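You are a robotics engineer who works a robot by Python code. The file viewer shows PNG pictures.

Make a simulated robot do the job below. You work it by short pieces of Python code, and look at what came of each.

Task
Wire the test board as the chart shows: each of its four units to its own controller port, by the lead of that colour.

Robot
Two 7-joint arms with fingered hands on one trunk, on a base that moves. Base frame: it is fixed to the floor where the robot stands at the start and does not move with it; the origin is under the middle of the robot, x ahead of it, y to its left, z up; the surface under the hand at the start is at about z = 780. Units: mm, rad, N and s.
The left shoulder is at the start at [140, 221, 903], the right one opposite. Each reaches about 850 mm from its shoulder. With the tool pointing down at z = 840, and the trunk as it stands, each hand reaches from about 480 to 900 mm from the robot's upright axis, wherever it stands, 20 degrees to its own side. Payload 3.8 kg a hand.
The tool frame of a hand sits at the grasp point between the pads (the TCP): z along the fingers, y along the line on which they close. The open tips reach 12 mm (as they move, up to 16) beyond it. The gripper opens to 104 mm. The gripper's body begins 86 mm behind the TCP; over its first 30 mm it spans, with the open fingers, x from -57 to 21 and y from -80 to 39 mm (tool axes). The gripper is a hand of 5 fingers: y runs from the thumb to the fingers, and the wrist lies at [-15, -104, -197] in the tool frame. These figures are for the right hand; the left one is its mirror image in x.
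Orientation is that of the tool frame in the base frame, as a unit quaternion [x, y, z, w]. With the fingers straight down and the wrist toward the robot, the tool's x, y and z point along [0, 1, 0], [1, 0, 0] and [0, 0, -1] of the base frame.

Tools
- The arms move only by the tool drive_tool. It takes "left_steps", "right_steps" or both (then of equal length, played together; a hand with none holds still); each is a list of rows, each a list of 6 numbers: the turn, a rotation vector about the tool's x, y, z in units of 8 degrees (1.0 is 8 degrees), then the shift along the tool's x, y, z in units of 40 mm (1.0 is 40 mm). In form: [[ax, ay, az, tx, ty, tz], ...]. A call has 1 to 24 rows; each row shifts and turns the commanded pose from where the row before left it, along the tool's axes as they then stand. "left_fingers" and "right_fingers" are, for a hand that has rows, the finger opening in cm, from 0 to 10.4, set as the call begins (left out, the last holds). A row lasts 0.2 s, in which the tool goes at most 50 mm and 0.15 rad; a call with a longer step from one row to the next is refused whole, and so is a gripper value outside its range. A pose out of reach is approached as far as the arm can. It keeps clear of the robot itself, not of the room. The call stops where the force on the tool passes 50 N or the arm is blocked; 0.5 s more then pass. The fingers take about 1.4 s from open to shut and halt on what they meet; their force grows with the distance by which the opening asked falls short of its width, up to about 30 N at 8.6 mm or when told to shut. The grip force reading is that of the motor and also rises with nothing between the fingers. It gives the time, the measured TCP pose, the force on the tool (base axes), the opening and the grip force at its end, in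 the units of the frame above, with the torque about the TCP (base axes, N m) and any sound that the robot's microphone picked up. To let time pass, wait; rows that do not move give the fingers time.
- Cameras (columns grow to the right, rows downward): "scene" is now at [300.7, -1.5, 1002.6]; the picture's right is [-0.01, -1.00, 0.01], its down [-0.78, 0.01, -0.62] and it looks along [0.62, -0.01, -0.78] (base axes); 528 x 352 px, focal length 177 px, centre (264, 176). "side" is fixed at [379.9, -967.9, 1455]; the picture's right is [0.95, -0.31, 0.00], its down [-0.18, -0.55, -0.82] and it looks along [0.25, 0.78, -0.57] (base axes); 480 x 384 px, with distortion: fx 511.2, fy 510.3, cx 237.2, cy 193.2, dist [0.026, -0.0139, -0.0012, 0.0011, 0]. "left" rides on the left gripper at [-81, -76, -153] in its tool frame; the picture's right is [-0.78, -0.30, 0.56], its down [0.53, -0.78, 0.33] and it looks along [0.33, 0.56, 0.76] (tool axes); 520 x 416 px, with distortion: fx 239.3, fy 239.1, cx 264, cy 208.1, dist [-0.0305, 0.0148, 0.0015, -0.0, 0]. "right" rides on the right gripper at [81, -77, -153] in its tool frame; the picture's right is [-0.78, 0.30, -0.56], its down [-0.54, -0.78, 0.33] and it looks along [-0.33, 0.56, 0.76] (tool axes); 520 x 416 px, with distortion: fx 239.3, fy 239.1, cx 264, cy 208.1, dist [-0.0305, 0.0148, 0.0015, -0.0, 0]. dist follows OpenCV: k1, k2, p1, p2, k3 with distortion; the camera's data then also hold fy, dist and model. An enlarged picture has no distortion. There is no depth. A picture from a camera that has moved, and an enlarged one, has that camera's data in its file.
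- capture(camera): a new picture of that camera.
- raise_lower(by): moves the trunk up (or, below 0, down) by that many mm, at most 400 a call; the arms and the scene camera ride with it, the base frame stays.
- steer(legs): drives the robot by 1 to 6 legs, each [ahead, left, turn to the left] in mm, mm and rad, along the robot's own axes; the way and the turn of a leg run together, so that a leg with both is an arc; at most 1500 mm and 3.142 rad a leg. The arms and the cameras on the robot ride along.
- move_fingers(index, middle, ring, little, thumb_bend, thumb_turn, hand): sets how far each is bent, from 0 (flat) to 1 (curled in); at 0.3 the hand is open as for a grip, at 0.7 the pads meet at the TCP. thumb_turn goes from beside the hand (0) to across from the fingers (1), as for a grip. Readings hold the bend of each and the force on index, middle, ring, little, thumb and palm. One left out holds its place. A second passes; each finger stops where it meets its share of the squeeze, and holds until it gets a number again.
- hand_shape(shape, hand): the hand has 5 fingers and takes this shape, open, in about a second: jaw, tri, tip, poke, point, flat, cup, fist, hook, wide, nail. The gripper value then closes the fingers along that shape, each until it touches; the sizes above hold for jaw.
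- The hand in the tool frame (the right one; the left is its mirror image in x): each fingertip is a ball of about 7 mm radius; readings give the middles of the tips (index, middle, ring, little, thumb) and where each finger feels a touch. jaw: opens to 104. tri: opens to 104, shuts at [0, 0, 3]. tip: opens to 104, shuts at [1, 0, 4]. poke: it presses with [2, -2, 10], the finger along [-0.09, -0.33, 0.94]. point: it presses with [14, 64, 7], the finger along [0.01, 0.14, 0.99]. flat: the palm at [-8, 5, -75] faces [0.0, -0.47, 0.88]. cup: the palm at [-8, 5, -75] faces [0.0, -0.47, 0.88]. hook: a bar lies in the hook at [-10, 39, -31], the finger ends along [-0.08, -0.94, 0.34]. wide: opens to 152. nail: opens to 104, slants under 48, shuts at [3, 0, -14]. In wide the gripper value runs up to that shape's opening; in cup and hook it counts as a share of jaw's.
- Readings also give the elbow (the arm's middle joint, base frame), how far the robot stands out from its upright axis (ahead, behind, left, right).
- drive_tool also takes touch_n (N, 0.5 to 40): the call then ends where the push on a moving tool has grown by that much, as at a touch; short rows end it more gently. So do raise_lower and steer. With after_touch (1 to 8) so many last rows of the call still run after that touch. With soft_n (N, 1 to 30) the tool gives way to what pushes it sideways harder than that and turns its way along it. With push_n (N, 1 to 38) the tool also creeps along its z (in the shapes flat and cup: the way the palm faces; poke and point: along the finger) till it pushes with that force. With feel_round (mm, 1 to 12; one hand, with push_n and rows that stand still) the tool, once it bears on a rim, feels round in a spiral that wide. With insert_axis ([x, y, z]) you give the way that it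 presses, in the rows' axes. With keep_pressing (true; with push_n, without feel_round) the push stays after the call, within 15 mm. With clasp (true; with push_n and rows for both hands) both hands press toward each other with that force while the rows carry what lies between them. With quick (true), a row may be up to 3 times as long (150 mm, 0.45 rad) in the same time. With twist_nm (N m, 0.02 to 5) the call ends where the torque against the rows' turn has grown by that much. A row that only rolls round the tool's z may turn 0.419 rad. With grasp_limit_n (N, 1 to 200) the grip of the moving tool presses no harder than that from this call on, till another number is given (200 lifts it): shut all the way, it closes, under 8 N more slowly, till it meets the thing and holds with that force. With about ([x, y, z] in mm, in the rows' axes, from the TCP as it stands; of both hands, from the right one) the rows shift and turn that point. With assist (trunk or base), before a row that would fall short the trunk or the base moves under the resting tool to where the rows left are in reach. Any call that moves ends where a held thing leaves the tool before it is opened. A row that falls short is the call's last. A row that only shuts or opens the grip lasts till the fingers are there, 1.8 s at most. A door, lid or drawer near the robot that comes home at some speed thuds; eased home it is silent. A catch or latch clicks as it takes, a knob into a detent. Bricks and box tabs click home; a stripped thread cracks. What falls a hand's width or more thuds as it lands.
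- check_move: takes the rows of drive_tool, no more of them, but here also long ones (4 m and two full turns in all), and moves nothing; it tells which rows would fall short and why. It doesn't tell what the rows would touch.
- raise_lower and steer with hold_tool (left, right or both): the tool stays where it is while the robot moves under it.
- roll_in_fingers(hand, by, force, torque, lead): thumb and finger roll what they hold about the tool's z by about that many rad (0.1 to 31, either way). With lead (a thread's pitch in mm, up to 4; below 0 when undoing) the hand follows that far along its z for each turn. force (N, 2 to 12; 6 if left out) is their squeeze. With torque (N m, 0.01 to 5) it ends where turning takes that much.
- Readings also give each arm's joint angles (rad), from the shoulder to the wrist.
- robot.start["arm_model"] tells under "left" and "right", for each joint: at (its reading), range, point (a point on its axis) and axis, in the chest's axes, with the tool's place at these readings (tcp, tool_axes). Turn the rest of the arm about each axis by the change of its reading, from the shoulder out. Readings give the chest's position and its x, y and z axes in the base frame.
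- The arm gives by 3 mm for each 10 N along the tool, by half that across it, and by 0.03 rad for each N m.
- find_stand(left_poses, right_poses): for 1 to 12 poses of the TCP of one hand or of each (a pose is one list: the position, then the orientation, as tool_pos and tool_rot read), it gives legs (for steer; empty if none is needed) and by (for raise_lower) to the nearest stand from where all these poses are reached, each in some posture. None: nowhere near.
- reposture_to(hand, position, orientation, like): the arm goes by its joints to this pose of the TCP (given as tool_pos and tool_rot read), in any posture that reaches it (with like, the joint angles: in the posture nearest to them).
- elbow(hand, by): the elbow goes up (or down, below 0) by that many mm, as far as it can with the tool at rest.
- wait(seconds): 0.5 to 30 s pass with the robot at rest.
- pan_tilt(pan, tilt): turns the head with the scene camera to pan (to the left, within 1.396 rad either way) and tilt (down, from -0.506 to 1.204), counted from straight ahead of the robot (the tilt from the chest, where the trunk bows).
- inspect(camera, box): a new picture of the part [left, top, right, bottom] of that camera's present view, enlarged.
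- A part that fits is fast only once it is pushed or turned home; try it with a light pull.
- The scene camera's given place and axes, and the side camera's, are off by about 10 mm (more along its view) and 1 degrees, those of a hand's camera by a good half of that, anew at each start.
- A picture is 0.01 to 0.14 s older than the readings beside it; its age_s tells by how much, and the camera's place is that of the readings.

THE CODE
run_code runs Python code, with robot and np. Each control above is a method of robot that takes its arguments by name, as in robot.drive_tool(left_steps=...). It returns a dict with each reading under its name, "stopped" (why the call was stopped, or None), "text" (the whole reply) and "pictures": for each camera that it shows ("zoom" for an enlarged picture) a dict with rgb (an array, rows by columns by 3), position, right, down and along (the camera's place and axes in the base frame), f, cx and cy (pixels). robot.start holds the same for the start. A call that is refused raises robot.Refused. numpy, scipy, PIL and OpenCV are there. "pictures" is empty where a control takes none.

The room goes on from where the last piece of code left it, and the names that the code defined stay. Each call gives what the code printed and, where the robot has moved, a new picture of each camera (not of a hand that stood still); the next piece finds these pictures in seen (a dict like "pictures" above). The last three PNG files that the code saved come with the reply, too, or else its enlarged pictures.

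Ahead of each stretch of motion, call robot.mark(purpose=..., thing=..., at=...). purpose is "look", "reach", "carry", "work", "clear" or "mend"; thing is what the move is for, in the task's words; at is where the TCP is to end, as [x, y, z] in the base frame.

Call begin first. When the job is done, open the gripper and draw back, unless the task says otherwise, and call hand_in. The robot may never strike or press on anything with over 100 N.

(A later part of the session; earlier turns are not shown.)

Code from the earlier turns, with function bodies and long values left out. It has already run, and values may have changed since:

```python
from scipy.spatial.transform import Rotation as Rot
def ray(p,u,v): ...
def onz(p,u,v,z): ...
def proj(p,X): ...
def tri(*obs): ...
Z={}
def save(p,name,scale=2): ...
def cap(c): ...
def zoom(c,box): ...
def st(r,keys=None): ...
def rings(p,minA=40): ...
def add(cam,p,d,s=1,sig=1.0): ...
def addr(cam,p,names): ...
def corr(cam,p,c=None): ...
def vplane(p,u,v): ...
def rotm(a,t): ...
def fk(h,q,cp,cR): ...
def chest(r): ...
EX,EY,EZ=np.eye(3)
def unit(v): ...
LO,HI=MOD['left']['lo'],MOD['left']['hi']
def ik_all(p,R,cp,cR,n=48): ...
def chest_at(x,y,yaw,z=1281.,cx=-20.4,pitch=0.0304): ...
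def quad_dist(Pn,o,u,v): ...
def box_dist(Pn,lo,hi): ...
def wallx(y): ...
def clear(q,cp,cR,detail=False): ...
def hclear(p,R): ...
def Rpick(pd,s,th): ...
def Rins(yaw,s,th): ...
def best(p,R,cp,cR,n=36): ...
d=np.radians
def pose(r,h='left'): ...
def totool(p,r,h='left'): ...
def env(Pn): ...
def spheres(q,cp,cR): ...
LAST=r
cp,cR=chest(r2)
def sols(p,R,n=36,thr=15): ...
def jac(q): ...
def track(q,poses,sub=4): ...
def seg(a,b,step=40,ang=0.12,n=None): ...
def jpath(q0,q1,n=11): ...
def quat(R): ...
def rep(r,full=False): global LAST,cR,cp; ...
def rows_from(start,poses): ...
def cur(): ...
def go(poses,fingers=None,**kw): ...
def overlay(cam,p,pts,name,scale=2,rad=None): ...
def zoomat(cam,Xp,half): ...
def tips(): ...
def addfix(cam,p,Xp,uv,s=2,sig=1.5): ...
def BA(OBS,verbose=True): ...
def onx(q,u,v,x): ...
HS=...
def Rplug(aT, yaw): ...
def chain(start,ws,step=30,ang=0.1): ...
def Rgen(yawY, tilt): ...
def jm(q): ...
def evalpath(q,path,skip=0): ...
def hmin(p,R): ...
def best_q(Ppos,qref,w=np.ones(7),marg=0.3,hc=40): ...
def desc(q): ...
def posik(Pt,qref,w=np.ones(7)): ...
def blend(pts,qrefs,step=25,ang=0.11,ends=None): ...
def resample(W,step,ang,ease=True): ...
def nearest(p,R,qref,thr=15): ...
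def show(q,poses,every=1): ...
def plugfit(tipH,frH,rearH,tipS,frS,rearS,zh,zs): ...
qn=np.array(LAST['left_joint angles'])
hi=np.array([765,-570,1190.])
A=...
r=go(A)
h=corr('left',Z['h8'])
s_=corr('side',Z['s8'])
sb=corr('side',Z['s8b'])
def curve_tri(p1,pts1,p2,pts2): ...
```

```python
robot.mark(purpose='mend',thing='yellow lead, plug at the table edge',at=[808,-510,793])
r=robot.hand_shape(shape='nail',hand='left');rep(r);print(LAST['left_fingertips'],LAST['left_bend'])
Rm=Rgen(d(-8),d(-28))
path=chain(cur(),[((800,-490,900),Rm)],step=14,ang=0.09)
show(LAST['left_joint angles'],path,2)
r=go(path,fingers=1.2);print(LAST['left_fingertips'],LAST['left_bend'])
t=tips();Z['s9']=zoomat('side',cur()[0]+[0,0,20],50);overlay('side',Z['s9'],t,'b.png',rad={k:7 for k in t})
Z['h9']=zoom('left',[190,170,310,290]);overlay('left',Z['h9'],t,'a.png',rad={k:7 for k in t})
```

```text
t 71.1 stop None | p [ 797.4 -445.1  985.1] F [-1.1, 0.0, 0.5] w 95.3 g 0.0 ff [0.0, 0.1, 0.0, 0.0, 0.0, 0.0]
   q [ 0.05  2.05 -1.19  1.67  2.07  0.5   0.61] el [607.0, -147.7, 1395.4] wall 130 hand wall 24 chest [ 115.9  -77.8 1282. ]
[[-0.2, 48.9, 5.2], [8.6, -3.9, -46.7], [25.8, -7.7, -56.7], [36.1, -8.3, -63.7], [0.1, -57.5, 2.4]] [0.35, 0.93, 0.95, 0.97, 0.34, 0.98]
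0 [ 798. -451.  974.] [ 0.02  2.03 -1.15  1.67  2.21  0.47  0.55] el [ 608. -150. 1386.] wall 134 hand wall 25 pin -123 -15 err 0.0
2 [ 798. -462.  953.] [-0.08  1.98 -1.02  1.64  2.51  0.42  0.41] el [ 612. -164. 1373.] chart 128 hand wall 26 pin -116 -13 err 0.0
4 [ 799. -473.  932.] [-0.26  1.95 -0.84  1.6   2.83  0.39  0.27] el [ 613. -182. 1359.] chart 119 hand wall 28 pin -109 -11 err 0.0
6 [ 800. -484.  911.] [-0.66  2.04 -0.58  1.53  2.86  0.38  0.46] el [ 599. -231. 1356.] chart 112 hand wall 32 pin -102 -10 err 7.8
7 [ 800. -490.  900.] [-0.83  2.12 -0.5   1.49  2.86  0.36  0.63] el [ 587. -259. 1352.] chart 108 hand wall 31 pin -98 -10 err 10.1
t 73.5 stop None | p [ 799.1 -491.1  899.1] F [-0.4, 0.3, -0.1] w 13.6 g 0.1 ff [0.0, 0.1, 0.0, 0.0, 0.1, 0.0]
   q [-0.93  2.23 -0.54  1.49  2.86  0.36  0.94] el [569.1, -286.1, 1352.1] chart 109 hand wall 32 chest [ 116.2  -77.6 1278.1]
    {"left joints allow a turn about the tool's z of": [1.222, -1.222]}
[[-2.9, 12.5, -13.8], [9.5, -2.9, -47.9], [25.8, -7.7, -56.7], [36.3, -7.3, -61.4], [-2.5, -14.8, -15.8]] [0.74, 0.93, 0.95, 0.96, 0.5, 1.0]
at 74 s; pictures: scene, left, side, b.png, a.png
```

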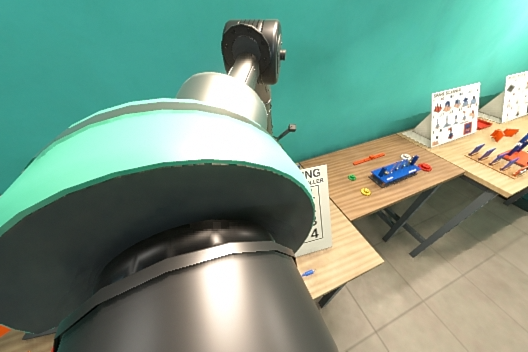

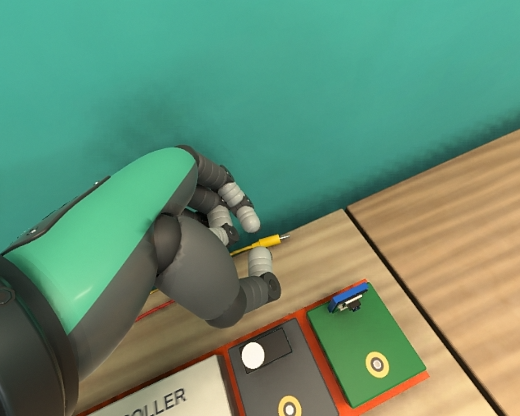

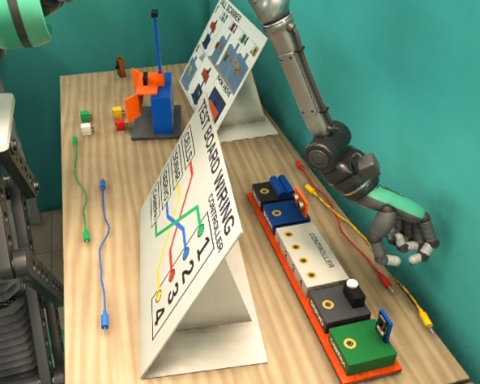

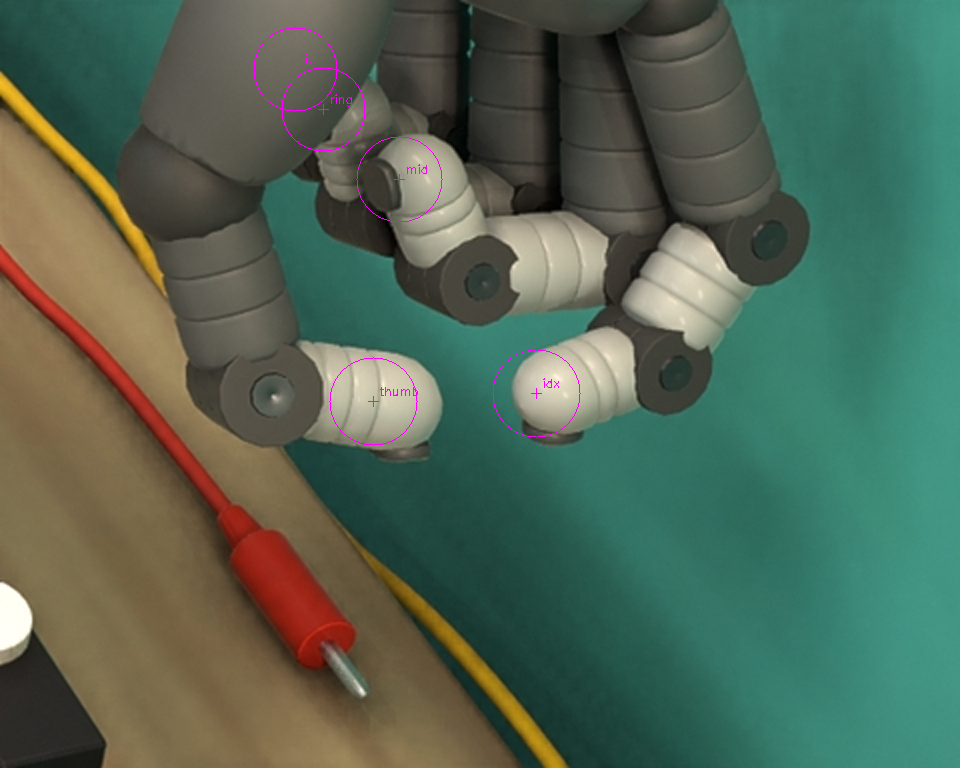

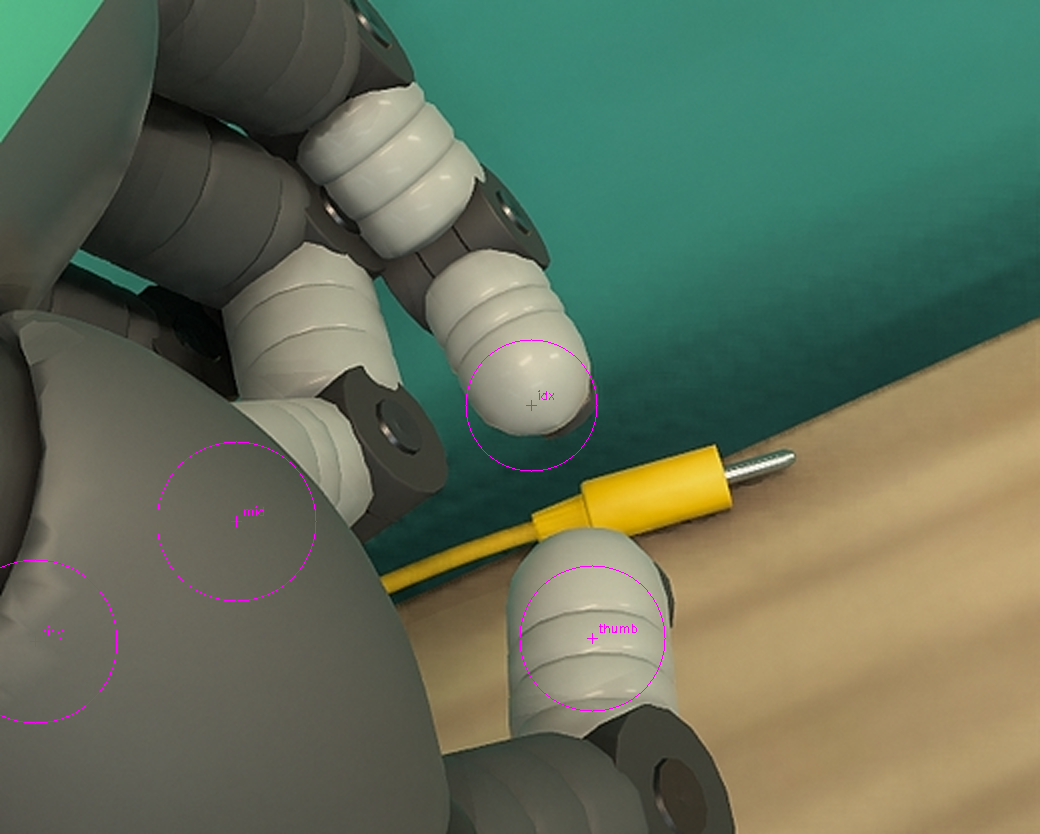

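```python
qs_=totool(corr('side',Z['s9']),LAST);hs=totool(corr('left',Z['h9']),LAST)
print('view',unit(-qs_['position']))
print('thumb ball',tri((qs_,398/2,400/2),(hs,592/2,600/2)),'idx ball',tri((qs_,553/2,390/2),(hs,529/2,377/2)))
print('thIP bolt',tri((qs_,271/2,396/2),(hs,680/2,795/2)),'idxDIP bolt',tri((qs_,675/2,373/2),(hs,513/2,209/2)),'midDIP bolt',tri((qs_,482/2,282/2),(hs,398/2,427/2)))
for n,(u,v,x) in dict(thTip=(442,405,-3),thNail=(430,455,-3),idxTip=(512,392,-3),idxNail=(524,432,-3),thIP=(245,385,-2),thMCP=(185,175,-2),thMCPout=(118,172,-2),idxDIP=(655,360,-3),idxPIP=(745,228,-3),midDIP=(455,272,9)).items():
    print(n,onx(qs_,u/2,v/2,x))
```

```text
view [0.86 0.42 0.29]
thumb ball (array([ -3.84, -11.31, -15.75]), [0.1, 0.1]) idx ball (array([ -3.92,  15.1 , -14.12]), [0.1, 0.1])
thIP bolt (array([ -8.72, -34.07, -20.61]), [0.4, 0.4]) idxDIP bolt (array([ -9.68,  33.03, -16.2 ]), [0.4, 0.4]) midDIP bolt (array([  1.88,   6.9 , -31.47]), [0.2, 0.2])
thTip [ -3.    -3.43 -13.74]
thNail [-3.   -5.83 -5.88]
idxTip [ -3.     8.47 -14.35]
idxNail [-3.   10.21 -7.57]
thIP [ -2.   -35.74 -20.87]
thMCP [ -2.   -43.88 -55.72]
thMCPout [ -2.   -54.85 -57.52]
idxDIP [ -3.    32.99 -16.48]
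idxPIP [ -3.    49.23 -36.09]
midDIP [  9.     5.7  -31.56]
at 74 s; pictures: none, as the robot has not moved
```

```python
HS_TIP=HS.copy()
HS_NAIL=np.array([[15,-104,-197,48],[15,-71,-153,46],[15,-35,-118,32],[-8,33,-80,10],[10,32,-78,10],[40,25,-82,12],[-87.6,-88,-168,26],[-3,-33,-78,15],[-2,-45,-56,11],[-2,-42,-38,9],[-2,-38,-21,9],[-3,51,-36,9],[-3,36,-16,8],[10,34,-27,9],[26,31,-35,9],[42,25,-45,9],[42,0,-45,8]],float)
qn=np.array(LAST['left_joint angles']);cp0,cR0=cp.copy(),cR.copy();w0=cur()
q=qn.copy()
for dy in np.arange(10,101,10):
    cp=cp0+cR0[:,0]*[1,1,0]*dy;q=track(q,[w0])[-1]
print('after hold steer',q,fk('left',q,cp,cR)[2][3]);qh_=q
for yaw,tilt in((-10,-15),(-20,-15),(-30,-15),(-20,-25),(-30,-25)):
    R=Rgen(d(yaw),d(tilt));p=np.array([866,-510,789.])-R@[-14,64,0]
    print(yaw,tilt,p.round(),evalpath(qh_,chain(w0,[(p+[0,0,60],R),(p,R),(p+[-50,0,0],R)])))
cp=cp0
for yaw,tilt in((-10,-15),(-20,-15),(-30,-15),(-20,-25),(-30,-25)):
    R=Rgen(d(yaw),d(tilt));p=np.array([866,-510,789.])-R@[-14,64,0]
    print('stay',yaw,tilt,p.round(),evalpath(qn,chain(w0,[(p+[0,0,60],R),(p,R),(p+[-50,0,0],R)])))
```

```text
after hold steer [-0.66  2.13 -0.86  1.69  2.63  0.52  1.01] [ 586.32 -338.35 1369.68]
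-10 -15 [ 805. -486.  785.] {'jm': np.float64(0.0), 'arm': 70, 'hand': -11, 'err': np.float64(81.6), 'q': array([-1.15,  2.17, -0.38,  1.54,  2.86,  0.52,  0.7 ])}
-20 -15 [ 810. -475.  785.] {'jm': np.float64(0.0), 'arm': 72, 'hand': -11, 'err': np.float64(45.1), 'q': array([-1.15,  1.96, -0.35,  1.52,  2.78,  0.51,  0.52])}
-30 -15 [ 817. -466.  785.] {'jm': np.float64(0.25), 'arm': 89, 'hand': -9, 'err': np.float64(0.0), 'q': array([-0.9 ,  1.76, -0.47,  1.45,  2.45,  0.41,  0.45])}
-20 -25 [ 810. -476.  783.] {'jm': np.float64(0.35), 'arm': 75, 'hand': -9, 'err': np.float64(0.0), 'q': array([-0.77,  1.65, -0.52,  1.47,  2.5 ,  0.48,  0.51])}
-30 -25 [ 817. -467.  783.] {'jm': np.float64(0.42), 'arm': 89, 'hand': -9, 'err': np.float64(0.0), 'q': array([-0.66,  1.62, -0.65,  1.37,  2.02,  0.45,  0.83])}
stay -10 -15 [ 805. -486.  785.] {'jm': np.float64(0.0), 'arm': 92, 'hand': -11, 'err': np.float64(162.6), 'q': array([-1.15,  2.46, -0.44,  1.35,  2.86,  0.32,  1.06])}
stay -20 -15 [ 810. -475.  785.] {'jm': np.float64(0.0), 'arm': 97, 'hand': -11, 'err': np.float64(137.0), 'q': array([-1.15,  2.21, -0.26,  1.3 ,  2.82,  0.34,  0.78])}
stay -30 -15 [ 817. -466.  785.] {'jm': np.float64(0.0), 'arm': 108, 'hand': -9, 'err': np.float64(147.6), 'q': array([-1.15,  2.  , -0.12,  1.25,  2.47,  0.3 ,  0.73])}
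stay -20 -25 [ 810. -476.  783.] {'jm': np.float64(0.0), 'arm': 99, 'hand': -9, 'err': np.float64(159.0), 'q': array([-1.15,  1.97, -0.07,  1.28,  2.57,  0.4 ,  0.82])}
stay -30 -25 [ 817. -467.  783.] {'jm': np.float64(0.17), 'arm': 52, 'hand': -9, 'err': np.float64(0.1), 'q': array([-0.48,  1.23, -0.13,  1.2 ,  0.59, -0.15,  1.68])}
at 74 s; pictures: none, as the robot has not moved
```

```python
def track(q,poses,sub=4):
    q=np.array(q,float);out=[]
    for pt,Rt in poses:
        for _ in range(sub*4):
            p,R,J=jac(q);e=np.r_[(pt-p)/300,Rot.from_matrix(Rt@R.T).as_rotvec()]
            n=np.linalg.norm(e)
            if n<1e-4:break
            if n>0.05:e*=0.05/n
            dq=J.T@np.linalg.solve(J@J.T+1e-4*np.eye(6),e)
            bad=((q+dq>HI)|(q+dq<LO))
            if bad.any():
                J=J*(~bad);dq=J.T@np.linalg.solve(J@J.T+1e-4*np.eye(6),e)
            q=np.clip(q+dq,LO,HI)
        out.append(q.copy())
    return out
def safe(path,arm=25,hand=0,jmin=0.05,skip=('table',)):
    qs=track(LAST['left_joint angles'],path,3)
    c=min(clear(x,cp,cR) for x in qs);h=min(min(v for k,v in hclear(*w).items() if k not in skip) for w in path)
    er=max(np.linalg.norm(fk('left',x,cp,cR)[0]-w[0]) for x,w in zip(qs,path));j=min(jm(x) for x in qs[len(qs)//4:])
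    print(f'check: rows {len(path)} arm {c:.0f} hand {h} jm {j:.2f} err {er:.1f} q_end {qs[-1]}')
    assert c>=arm and h>=hand and j>=jmin and er<2,'unsafe'
HS=HS_NAIL
r=robot.steer(legs=[[100,0,0]],hold_tool='left');rep(r);print(r['robot x, y, heading'])
r=robot.hand_shape(shape='point',hand='left');rep(r);print(LAST['left_fingertips'],LAST['left_bend'])
t=tips();Z['s10']=zoomat('side',cur()[0]+[10,0,20],60);overlay('side',Z['s10'],t,'b.png',rad={k:7 for k in t})
Z['h10']=zoom('left',[180,150,330,290]);overlay('left',Z['h10'],t,'a.png',rad={k:7 for k in t})
```

```text
t 76.0 stop None | p [ 800.4 -492.   899.2] F [0.4, 0.8, 0.1] w 13.2 g 0.1 ff [0.0, 0.0, 0.1, 0.1, 0.0, 0.0]
   q [-0.67  2.12 -0.85  1.67  2.62  0.52  1.02] el [589.1, -337.8, 1371.1] chart 113 hand wall 16 chest [ 112.  -177.7 1280.7]
[113.3, -194.9, -1.61]
t 77.6 stop None | p [ 801.4 -489.   898.7] F [-0.5, -1.0, 0.1] w 0.0 g 0.0 ff [0.0, 0.0, 0.0, 0.0, 0.0, 0.0]
   q [-0.67  2.12 -0.85  1.67  2.61  0.52  1.02] el [589.1, -337.8, 1371.1] chart 114 hand wall 15 chest [ 112.9 -176.2 1281.2]
[[-13.3, 65.2, -1.2], [10.4, -9.1, -53.5], [24.8, -10.6, -59.9], [38.2, -11.1, -61.4], [-19.2, 33.2, -26.7]] [0.27, 0.97, 0.98, 0.97, 1.0, 0.59]
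at 78 s; pictures: scene, right, left, side, b.png, a.png
```

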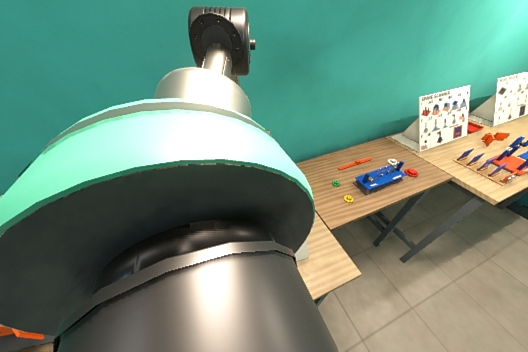

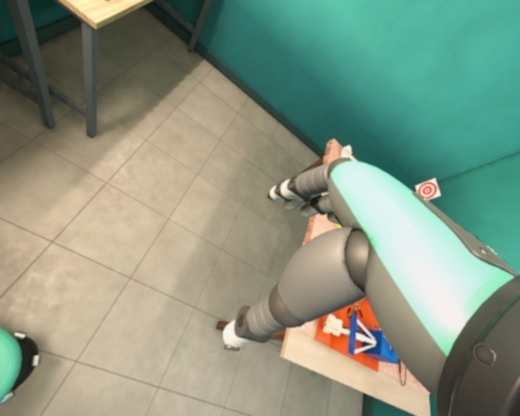

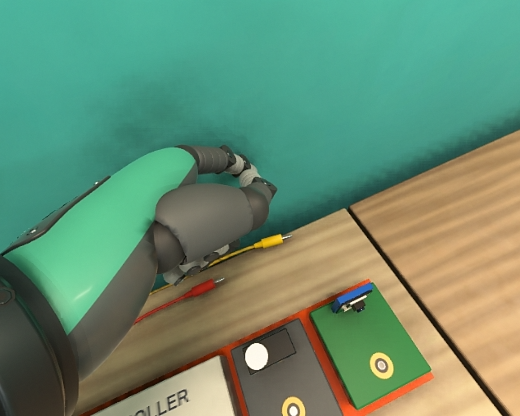

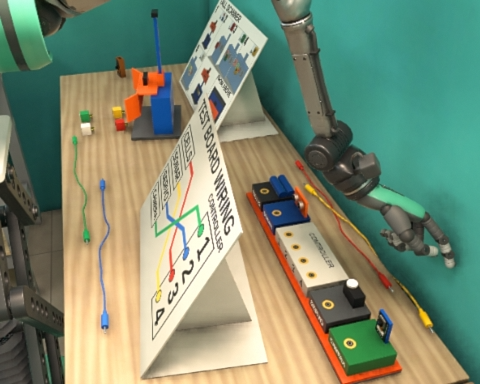

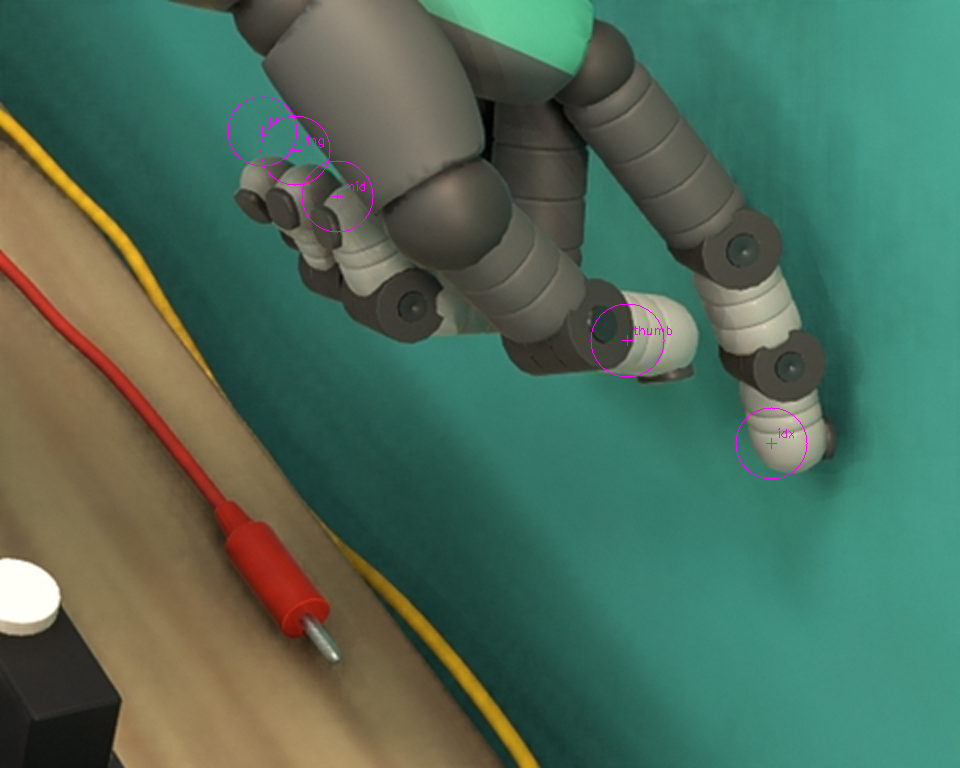

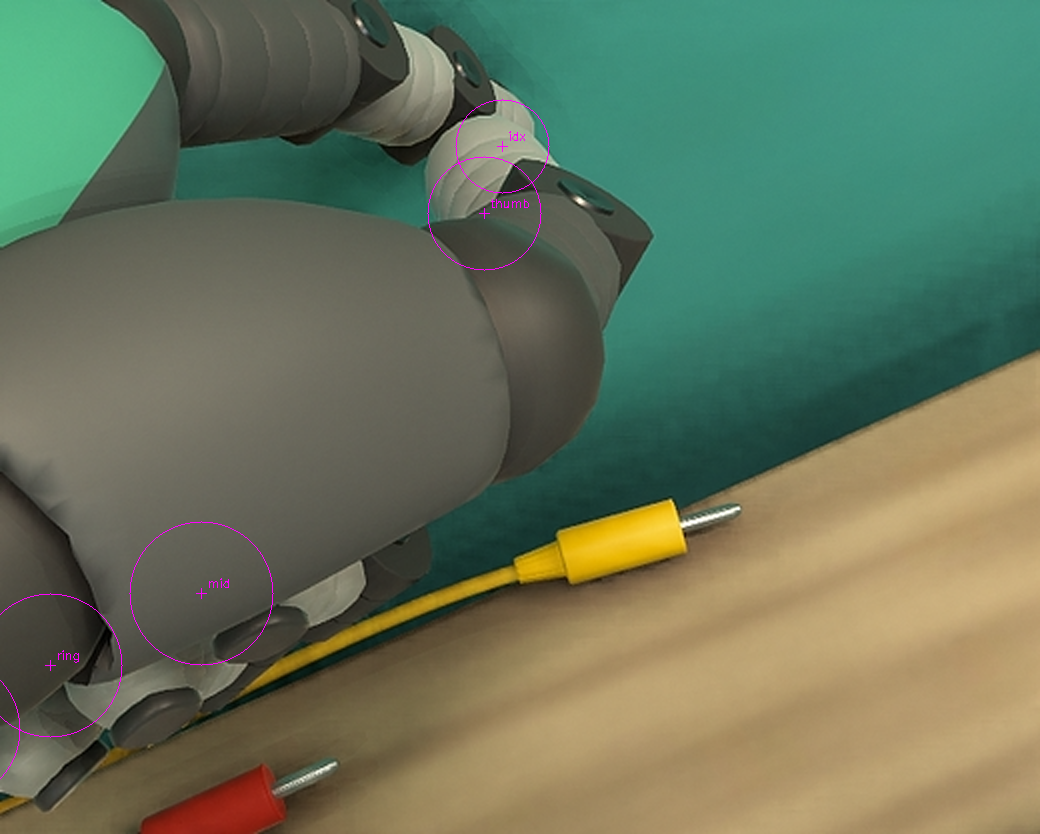

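```python
HS_PT=np.array([[15,-104,-197,48],[15,-71,-153,46],[15,-35,-118,32],[-8,33,-80,10],[10,32,-78,10],[40,25,-82,12],[-87.6,-88,-168,26],[-15,-10,-75,15],[-22,0,-52,11],[-22,18,-27,9],[-12,58,-38,9],[-13,65,-16,8],[10,28,-27,9],[26,25,-35,9],[42,20,-45,9],[42,0,-45,8]],float)
HS=HS_PT
BALL=np.array([-13.5,67.5,-1.])
p,R=cur();print('ball now',p+R@BALL)
Rsw=Rgen(d(-16),d(-25))
b1=np.array([865.3,-514,812.]);b2=np.array([865.3,-514,789.])
path=chain(cur(),[(b1-Rsw@BALL,Rsw)],step=14)
safe(path+[(b2-Rsw@BALL,Rsw),(b2-[48,0,0]-Rsw@BALL,Rsw)],hand=-2)
r=go(path,touch_n=3);p,R=cur();print('ball',p+R@BALL,r.get('left_touch'))
Z['s11']=zoom('side',[375,275,455,339]);overlay('side',Z['s11'],dict(b=p+R@BALL,b2=b2),'b.png',rad=dict(b=6.7,b2=6.7))
Z['h11']=zoom('left',[210,140,330,240]);overlay('left',Z['h11'],dict(b=p+R@BALL,b2=b2),'a.png',rad=dict(b=6.7,b2=6.7))
```

```text
ball now [ 866.74 -509.57  905.57]
check: rows 9 arm 69 hand -7 jm 0.17 err 0.0 q_end [-0.93  1.64 -0.31  1.49  2.7   0.5   0.34]
Traceback (most recent call last):
  File "code59", line 9, in <module>
    safe(path+[(b2-Rsw@BALL,Rsw),(b2-[48,0,0]-Rsw@BALL,Rsw)],hand=-2)
    ~~~~^^^^^^^^^^^^^^^^^^^^^^^^^^^^^^^^^^^^^^^^^^^^^^^^^^^^^^^^^^^^^
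  File "code58", line 22, in safe
    assert c>=arm and h>=hand and j>=jmin and er<2,'unsafe'
           ^^^^^^^^^^^^^^^^^^^^^^^^^^^^^^^^^^^^^^^
AssertionError: unsafe
at 78 s; pictures: none, as the robot has not moved
```

```python
def hdetail(p,R,thr=12):
    H=HS[:,:3]@R.T+p;D=env(H)
    return [(k,HS[i,:3].tolist(),round(float(v[i]-HS[i,3]))) for k,v in D.items() for i in range(len(H)) if v[i]-HS[i,3]<thr]
for yaw,tilt in((-16,-25),(-16,-18),(-25,-20),(-25,-15)):
    R=Rgen(d(yaw),d(tilt))
    print(yaw,tilt,'start',hdetail(b2-R@BALL,R,8),'\n    end',hdetail(b2-[48,0,0]-R@BALL,R,8))
```

```text
-16 -25 start [('wall', [-12.0, 58.0, -38.0], 7), ('wall', [-13.0, 65.0, -16.0], 4)] 
    end [('board', [-22.0, 0.0, -52.0], 6), ('board', [-22.0, 18.0, -27.0], 6), ('board', [42.0, 0.0, -45.0], 5), ('parts', [-15.0, -10.0, -75.0], -7), ('parts', [-22.0, 0.0, -52.0], -7)]
-16 -18 start [('wall', [-13.0, 65.0, -16.0], 4)] 
    end [('board', [-22.0, 0.0, -52.0], 7), ('board', [-22.0, 18.0, -27.0], 6), ('board', [42.0, 0.0, -45.0], 4), ('parts', [-15.0, -10.0, -75.0], -4), ('parts', [-22.0, 0.0, -52.0], -3)]
-25 -20 start [('wall', [-12.0, 58.0, -38.0], 5), ('wall', [-13.0, 65.0, -16.0], 3)] 
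    end [('board', [-22.0, 0.0, -52.0], 7), ('parts', [-15.0, -10.0, -75.0], -4), ('parts', [-22.0, 0.0, -52.0], -3)]
-25 -15 start [('wall', [-12.0, 58.0, -38.0], 7), ('wall', [-13.0, 65.0, -16.0], 4)] 
    end [('board', [-22.0, 0.0, -52.0], 8), ('board', [-22.0, 18.0, -27.0], 8), ('parts', [-15.0, -10.0, -75.0], -3), ('parts', [-22.0, 0.0, -52.0], -5)]
at 78 s; pictures: none, as the robot has not moved
```

```python
Rse=rotm(EY,d(13))@Rsw
print(hdetail(b2-[48,0,0]-Rse@BALL,Rse,10))
safe(path+[(b2-Rsw@BALL,Rsw),(b2-[48,0,0]-Rse@BALL,Rse)],hand=0,jmin=0.02)
r=go(path,touch_n=3);p,R=cur();print('ball',p+R@BALL,r.get('left_touch'))
Z['s11']=zoom('side',[375,275,455,339]);overlay('side',Z['s11'],dict(b=p+R@BALL,b2=b2),'b.png',rad=dict(b=6.7,b2=6.7))
Z['h11']=zoom('left',[210,140,330,240]);overlay('left',Z['h11'],dict(b=p+R@BALL,b2=b2),'a.png',rad=dict(b=6.7,b2=6.7))
```

```text
[('board', [42.0, 0.0, -45.0], 10), ('parts', [-22.0, 0.0, -52.0], 6)]
check: rows 9 arm 91 hand 4 jm 0.19 err 0.0 q_end [-0.81  1.73 -0.51  1.41  2.1   0.29  1.14]
t 81.7 stop None | p [ 803.5 -484.7  805.8] F [0.2, 0.2, 0.5] w 0.0 g 0.0 ff [0.1, 0.1, 0.0, 0.1, 0.1, 0.0]
   q [-0.9   1.7  -0.41  1.36  2.52  0.4   0.62] el [619.3, -271.2, 1276.4] chart 101 hand wall 4 chest [ 111.8 -175.5 1282.2]
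    {"left joints allow a turn about the tool's z of": [1.222, -0.175]}
ball [ 865.22 -514.46  812.45] None
at 82 s; pictures: scene, left, side, b.png, a.png
```

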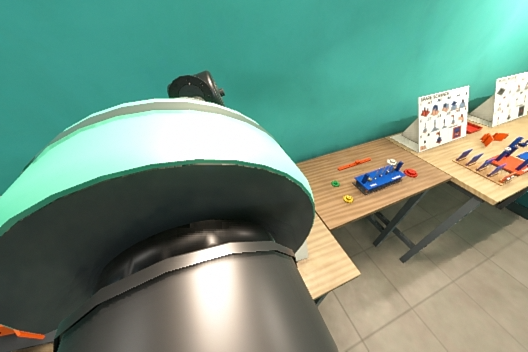

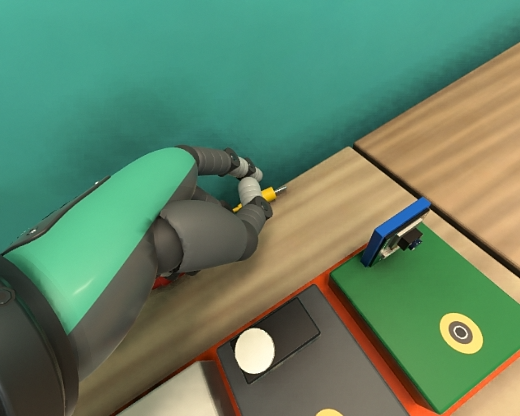

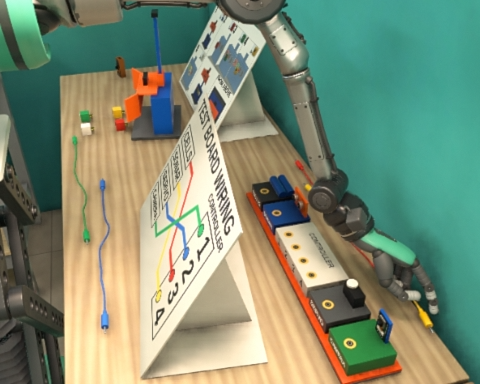

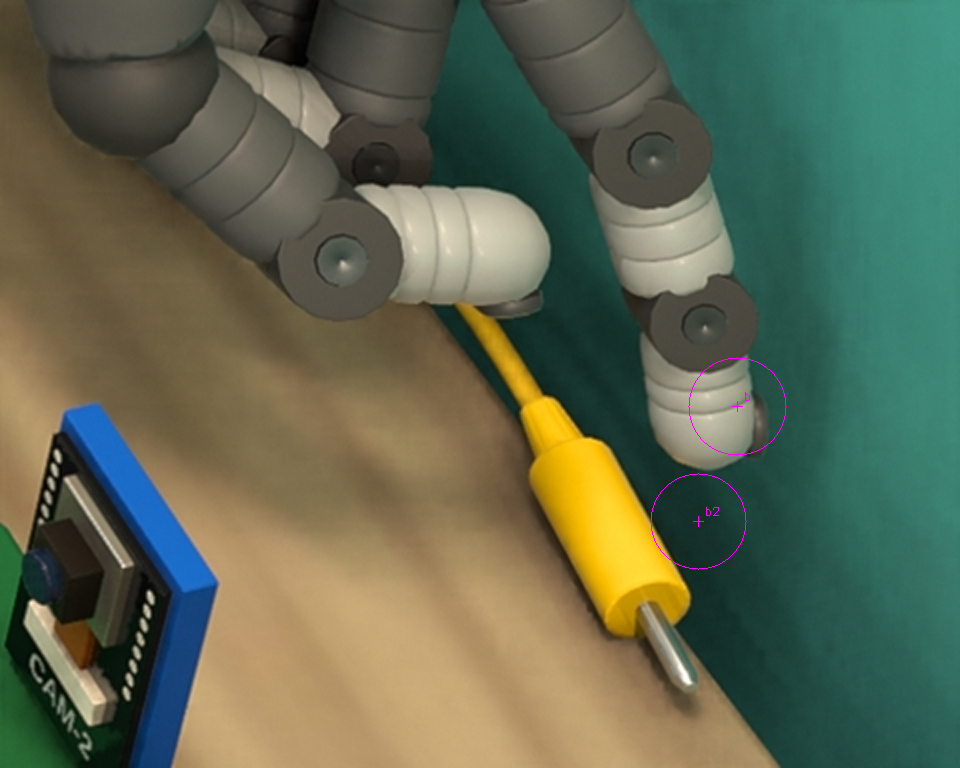

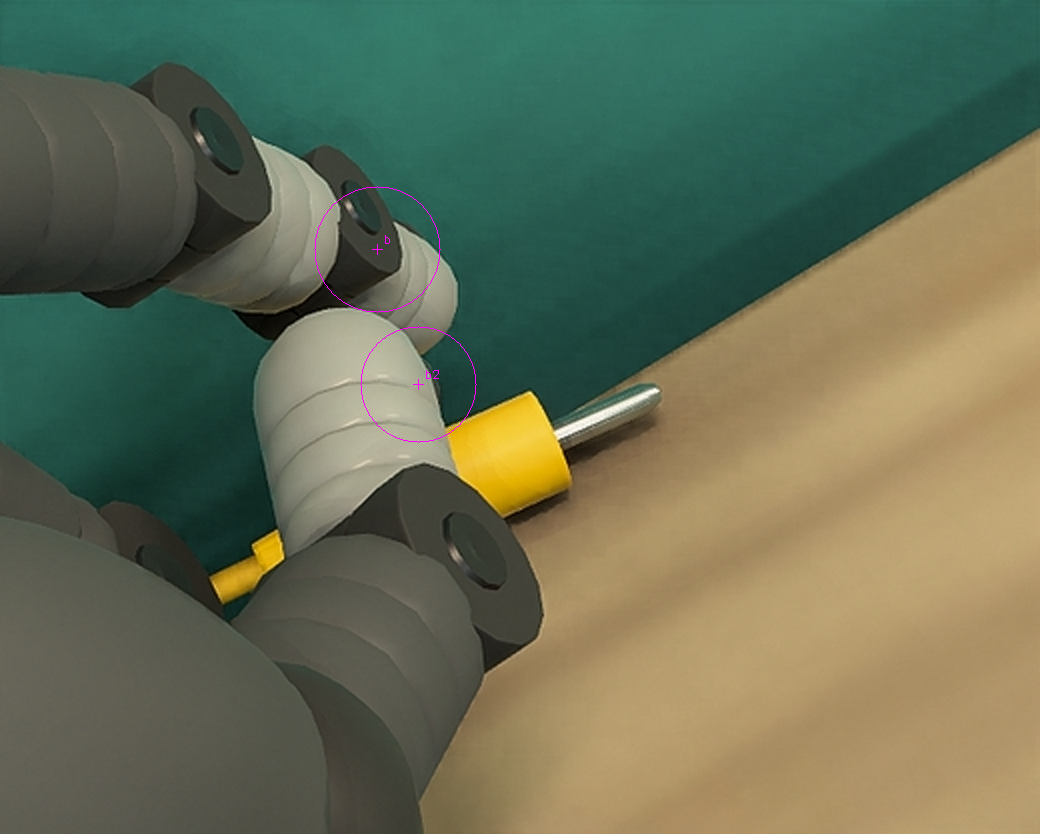

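```python
print(LAST['left_fingertips'],LAST['left_bend'])
b,e=tri((corr('side',Z['s11']),701/2,417/2),(corr('left',Z['h11']),396/2,293/2));p,R=cur();BALL=R.T@(b-p);print(b,e,BALL)
b2=np.array([866,-513,789.])
path=chain(cur(),[(b2+[0,0,14]-Rsw@BALL,Rsw),(b2-Rsw@BALL,Rsw)],step=4)
r=go(path,touch_n=2);p,R=cur();print('ball',p+R@BALL,r.get('left_touch'),LAST['left_fingertips'])
Z['s11']=zoom('side',[375,275,455,339]);overlay('side',Z['s11'],dict(b=p+R@BALL),'b.png',rad=dict(b=6.7,b2=6.7))
Z['h11']=zoom('left',[210,140,330,240]);overlay('left',Z['h11'],dict(b=p+R@BALL),'a.png',rad=dict(b=6.7,b2=6.7))
```

```text
[[-14.3, 62.7, 0.6], [10.2, -6.6, -57.3], [25.4, -10.9, -63.2], [37.2, -10.5, -66.4], [-17.6, 29.9, -27.0]] [0.29, 1.0, 1.0, 1.0, 0.98, 0.87]
[ 860.62 -513.34  810.47] [0.2, 0.2] [-12.83  62.77   0.87]
t 83.6 stop None | p [ 807.2 -482.9  783.9] F [0.3, 1.1, -0.4] w 0.0 g 0.0 ff [0.0, 0.0, 0.1, 0.0, 0.0, 0.1]
   q [-0.81  1.49 -0.29  1.27  2.56  0.29  0.31] el [621.0, -232.4, 1235.6] chart 94 hand wall 0 chest [ 112.  -175.9 1280.7]
    {"left joints allow a turn about the tool's z of": [0.0, 0.0]}
ball [ 864.15 -511.88  788.54] None [[-14.3, 62.7, 0.6], [10.2, -6.6, -57.3], [25.4, -10.9, -63.2], [37.2, -10.5, -66.4], [-17.6, 29.9, -27.0]]
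at 84 s; pictures: scene, left, side, b.png, a.png
```

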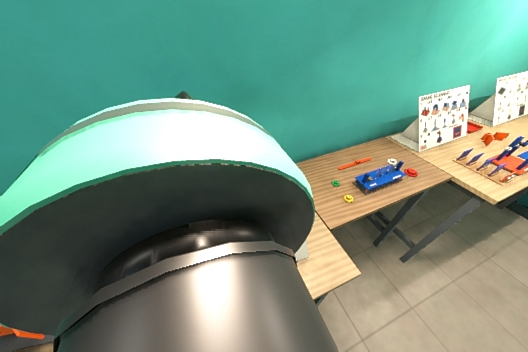

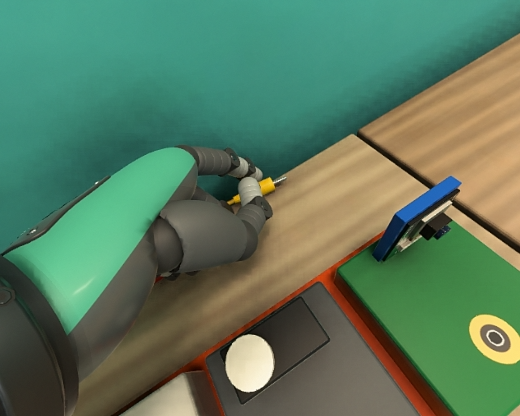

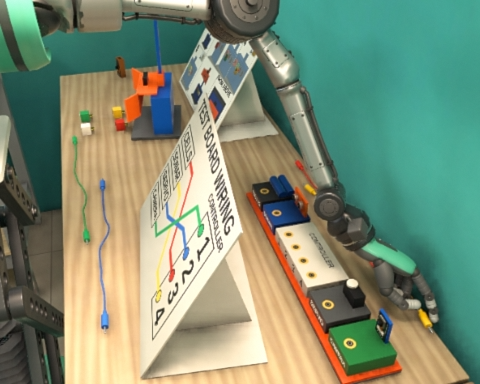

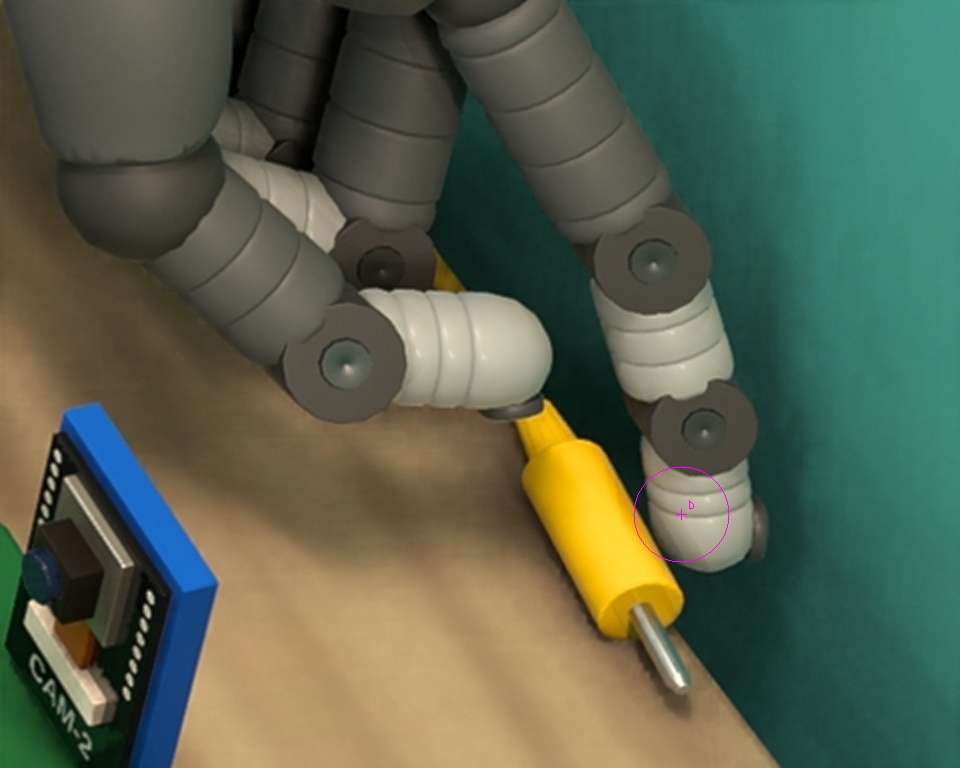

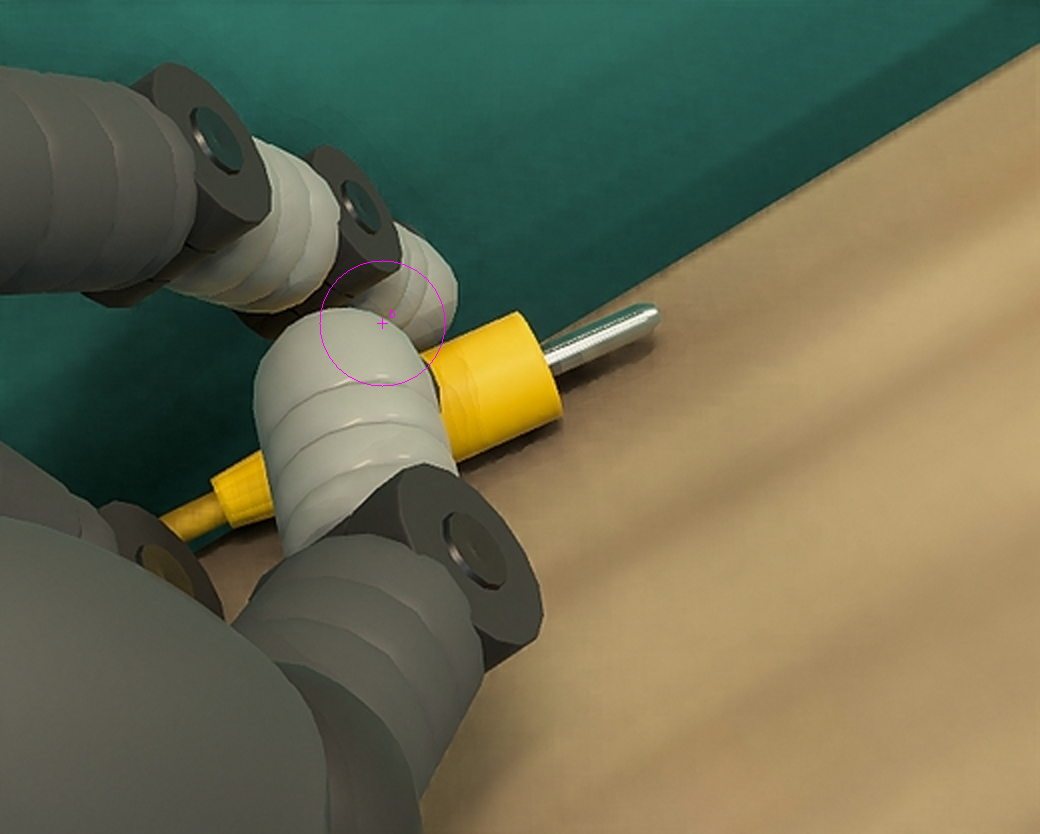

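```python
p,R=cur();b=p+R@BALL
Rh=rotm(EY,d(6))@Rsw
path=chain(cur(),[(b+[-8,1,0.5]-Rsw@BALL,Rsw),(b+[-28,3,0.5]-Rh@BALL,Rh)],step=4)
safe(path,hand=-1,jmin=0.02)
r=go(path,touch_n=5);p,R=cur();print('ball',p+R@BALL,r.get('left_touch'))
Z['s11']=zoom('side',[350,255,455,339]);save(Z['s11'],'b.png')
Z['h11']=zoom('left',[190,140,330,250]);save(Z['h11'],'a.png')
```

```text
check: rows 9 arm 90 hand 3 jm 0.25 err 0.0 q_end [-0.87  1.67 -0.42  1.37  2.37  0.33  0.77]
t 86.1 stop None | p [ 779.9 -480.7  792.3] F [0.4, 0.6, 0.4] w 0.0 g 0.1 ff [0.2, 0.0, 0.0, 0.0, 0.1, 0.0]
   q [-0.85  1.67 -0.43  1.37  2.37  0.33  0.77] el [621.9, -268.0, 1269.8] chart 96 hand table 17 chest [ 111.8 -176.1 1280.7]
    {"left joints allow a turn about the tool's z of": [1.222, -0.349]}
ball [ 837.14 -509.44  790.97] None
at 86 s; pictures: scene, left, side, b.png, a.png
```

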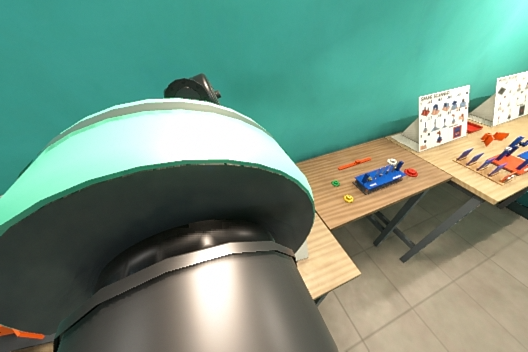

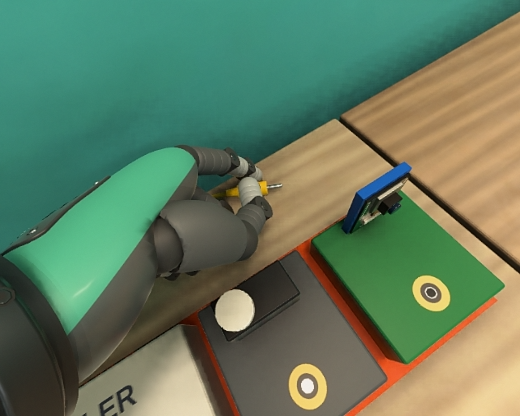

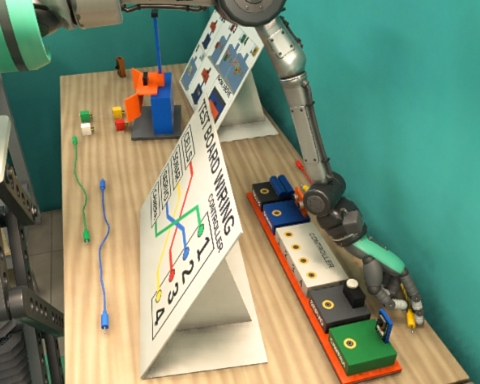

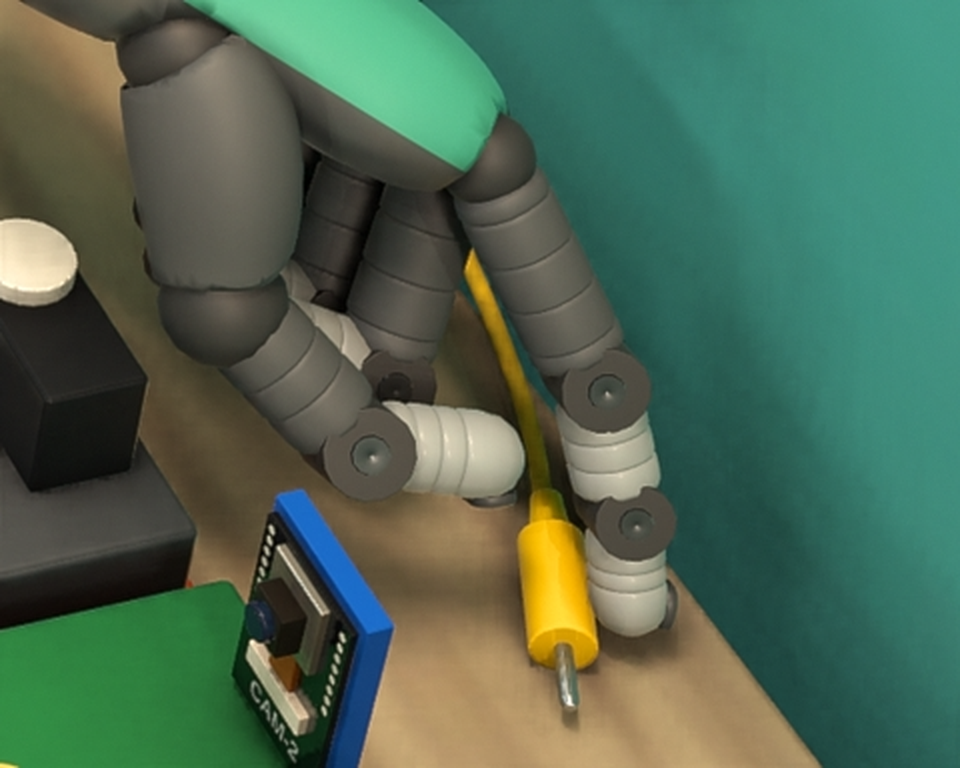

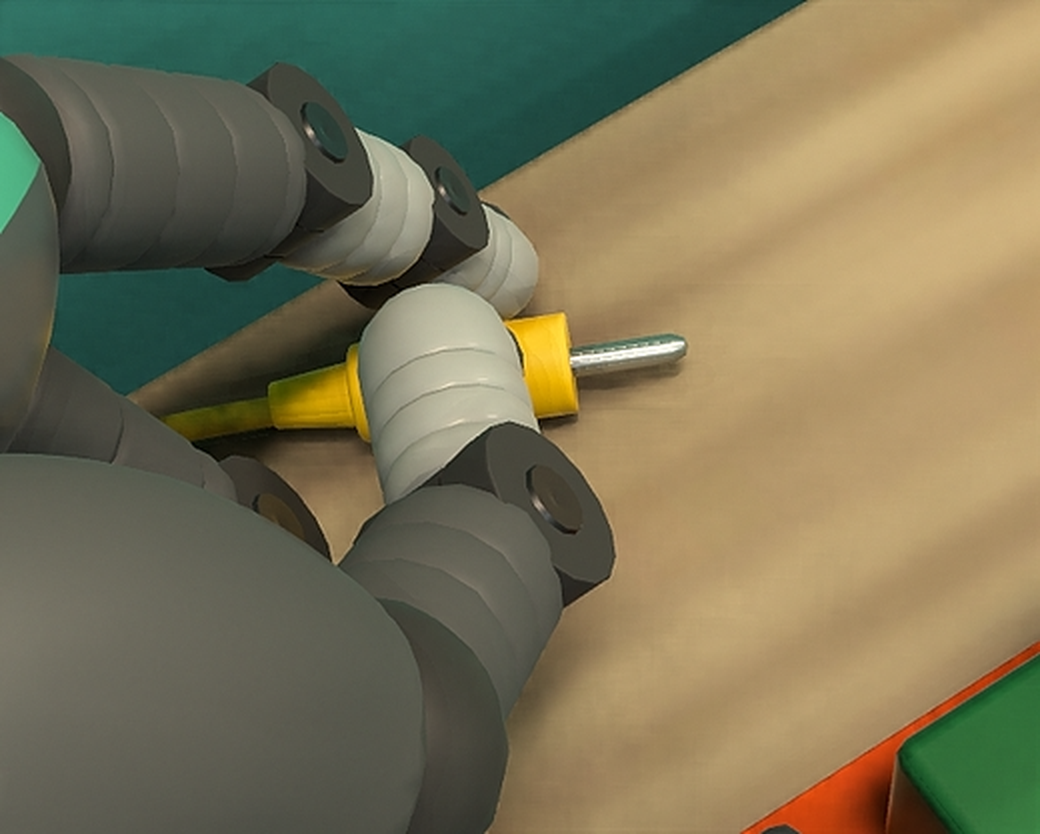

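```python
h=corr('left',Z['h11']);s_=corr('side',Z['s11'])
tip,e=tri((h,686/2,346/2),(s_,571/2,709/2));rl,e2=tri((h,270/2,404/2),(s_,544/2,495/2));pd=unit((tip-rl)*[1,1,0]);print(tip,e,rl,e2,np.degrees(np.arctan2(pd[1],pd[0])),'pinch',tip-pd*29)
PINN=np.array([-3.8,2.3,-15.])
HS=HS_NAIL
def Raz(az,th,lean=0):
    pd=np.array([np.cos(az),np.sin(az),0]);return rotm(pd,-lean)@Rpick(pd,-1,th)
print((Raz(d(-90),d(60),d(5))@[0,0,-1]))
for az in(-105,-115,-125,-135):
    row=[]
    for x in(795,805,815,825):
        R=Raz(d(az),d(58));h_=hclear(np.array([x,-503,790.])-R@PINN,R);h_.pop('table');k=min(h_,key=h_.get);row.append(f'{x}:{k}{h_[k]}')
    print(az,row)
HS=HS_PT
```

```text
[ 818.85 -525.54  783.99] [0.3, 0.3] [ 842.41 -481.65  784.88] [0.2, 0.2] -118.23294351114448 pinch [ 832.57 -499.99  783.99]
[0.08 0.5  0.86]
-105 ['795:board-9', '805:board-2', '815:wall3', '825:wall-7']
-115 ['795:board-6', '805:board4', '815:wall1', '825:wall-9']
-125 ['795:board-1', '805:wall2', '815:wall-8', '825:wall-18']
-135 ['795:wall4', '805:wall-6', '815:wall-16', '825:wall-26']
at 86 s; pictures: none, as the robot has not moved
```

```python
p,R=cur();b=p+R@BALL;nout=np.array([-pd[1],pd[0],0]);nout*=np.sign(nout[0]);print(b,nout)
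b_a=b+nout*2.5-pd*11+[0,0,-1];b_e=b_a+[-31,-2,0]
Re=rotm(EY,d(19))@Rsw
print(b_a,b_e,hdetail(b_e-Re@BALL,Re,10))
path=chain(cur(),[(b+nout*2.5-pd*3-R@BALL,R),(b_a-R@BALL,R),(b_e-Re@BALL,Re)],step=5,ang=0.04)
safe(path,hand=0,jmin=0.02)
r=go(path,touch_n=5);p,R=cur();print('ball',p+R@BALL,r.get('left_touch'))
Z['s11']=zoom('side',[350,255,455,339]);save(Z['s11'],'b.png')
Z['h11']=zoom('left',[190,140,330,250]);save(Z['h11'],'a.png')
```

```text
[ 837.14 -509.44  790.97] [ 0.88 -0.47  0.  ]
[ 844.55 -500.93  789.97] [ 813.55 -502.93  789.97] []
check: rows 10 arm 98 hand 13 jm 0.33 err 0.0 q_end [-0.72  1.74 -0.63  1.36  1.54  0.29  1.76]
t 88.6 stop None | p [ 759.6 -473.9  803.1] F [0.5, -1.6, 0.7] w 0.0 g 0.2 ff [0.3, 0.0, 0.0, 0.1, 0.0, 0.0]
   q [-0.73  1.74 -0.62  1.35  1.52  0.28  1.78] el [619.2, -278.3, 1287.4] chart 115 hand table 13 chest [ 111.7 -176.2 1280.7]
    {"left joints allow a turn about the tool's z of": [1.222, -0.175]}
ball [ 815.07 -502.52  788.64] [[-10.3, 57.8, 2.6], None, None, None, None]
at 89 s; pictures: scene, left, side, b.png, a.png
```

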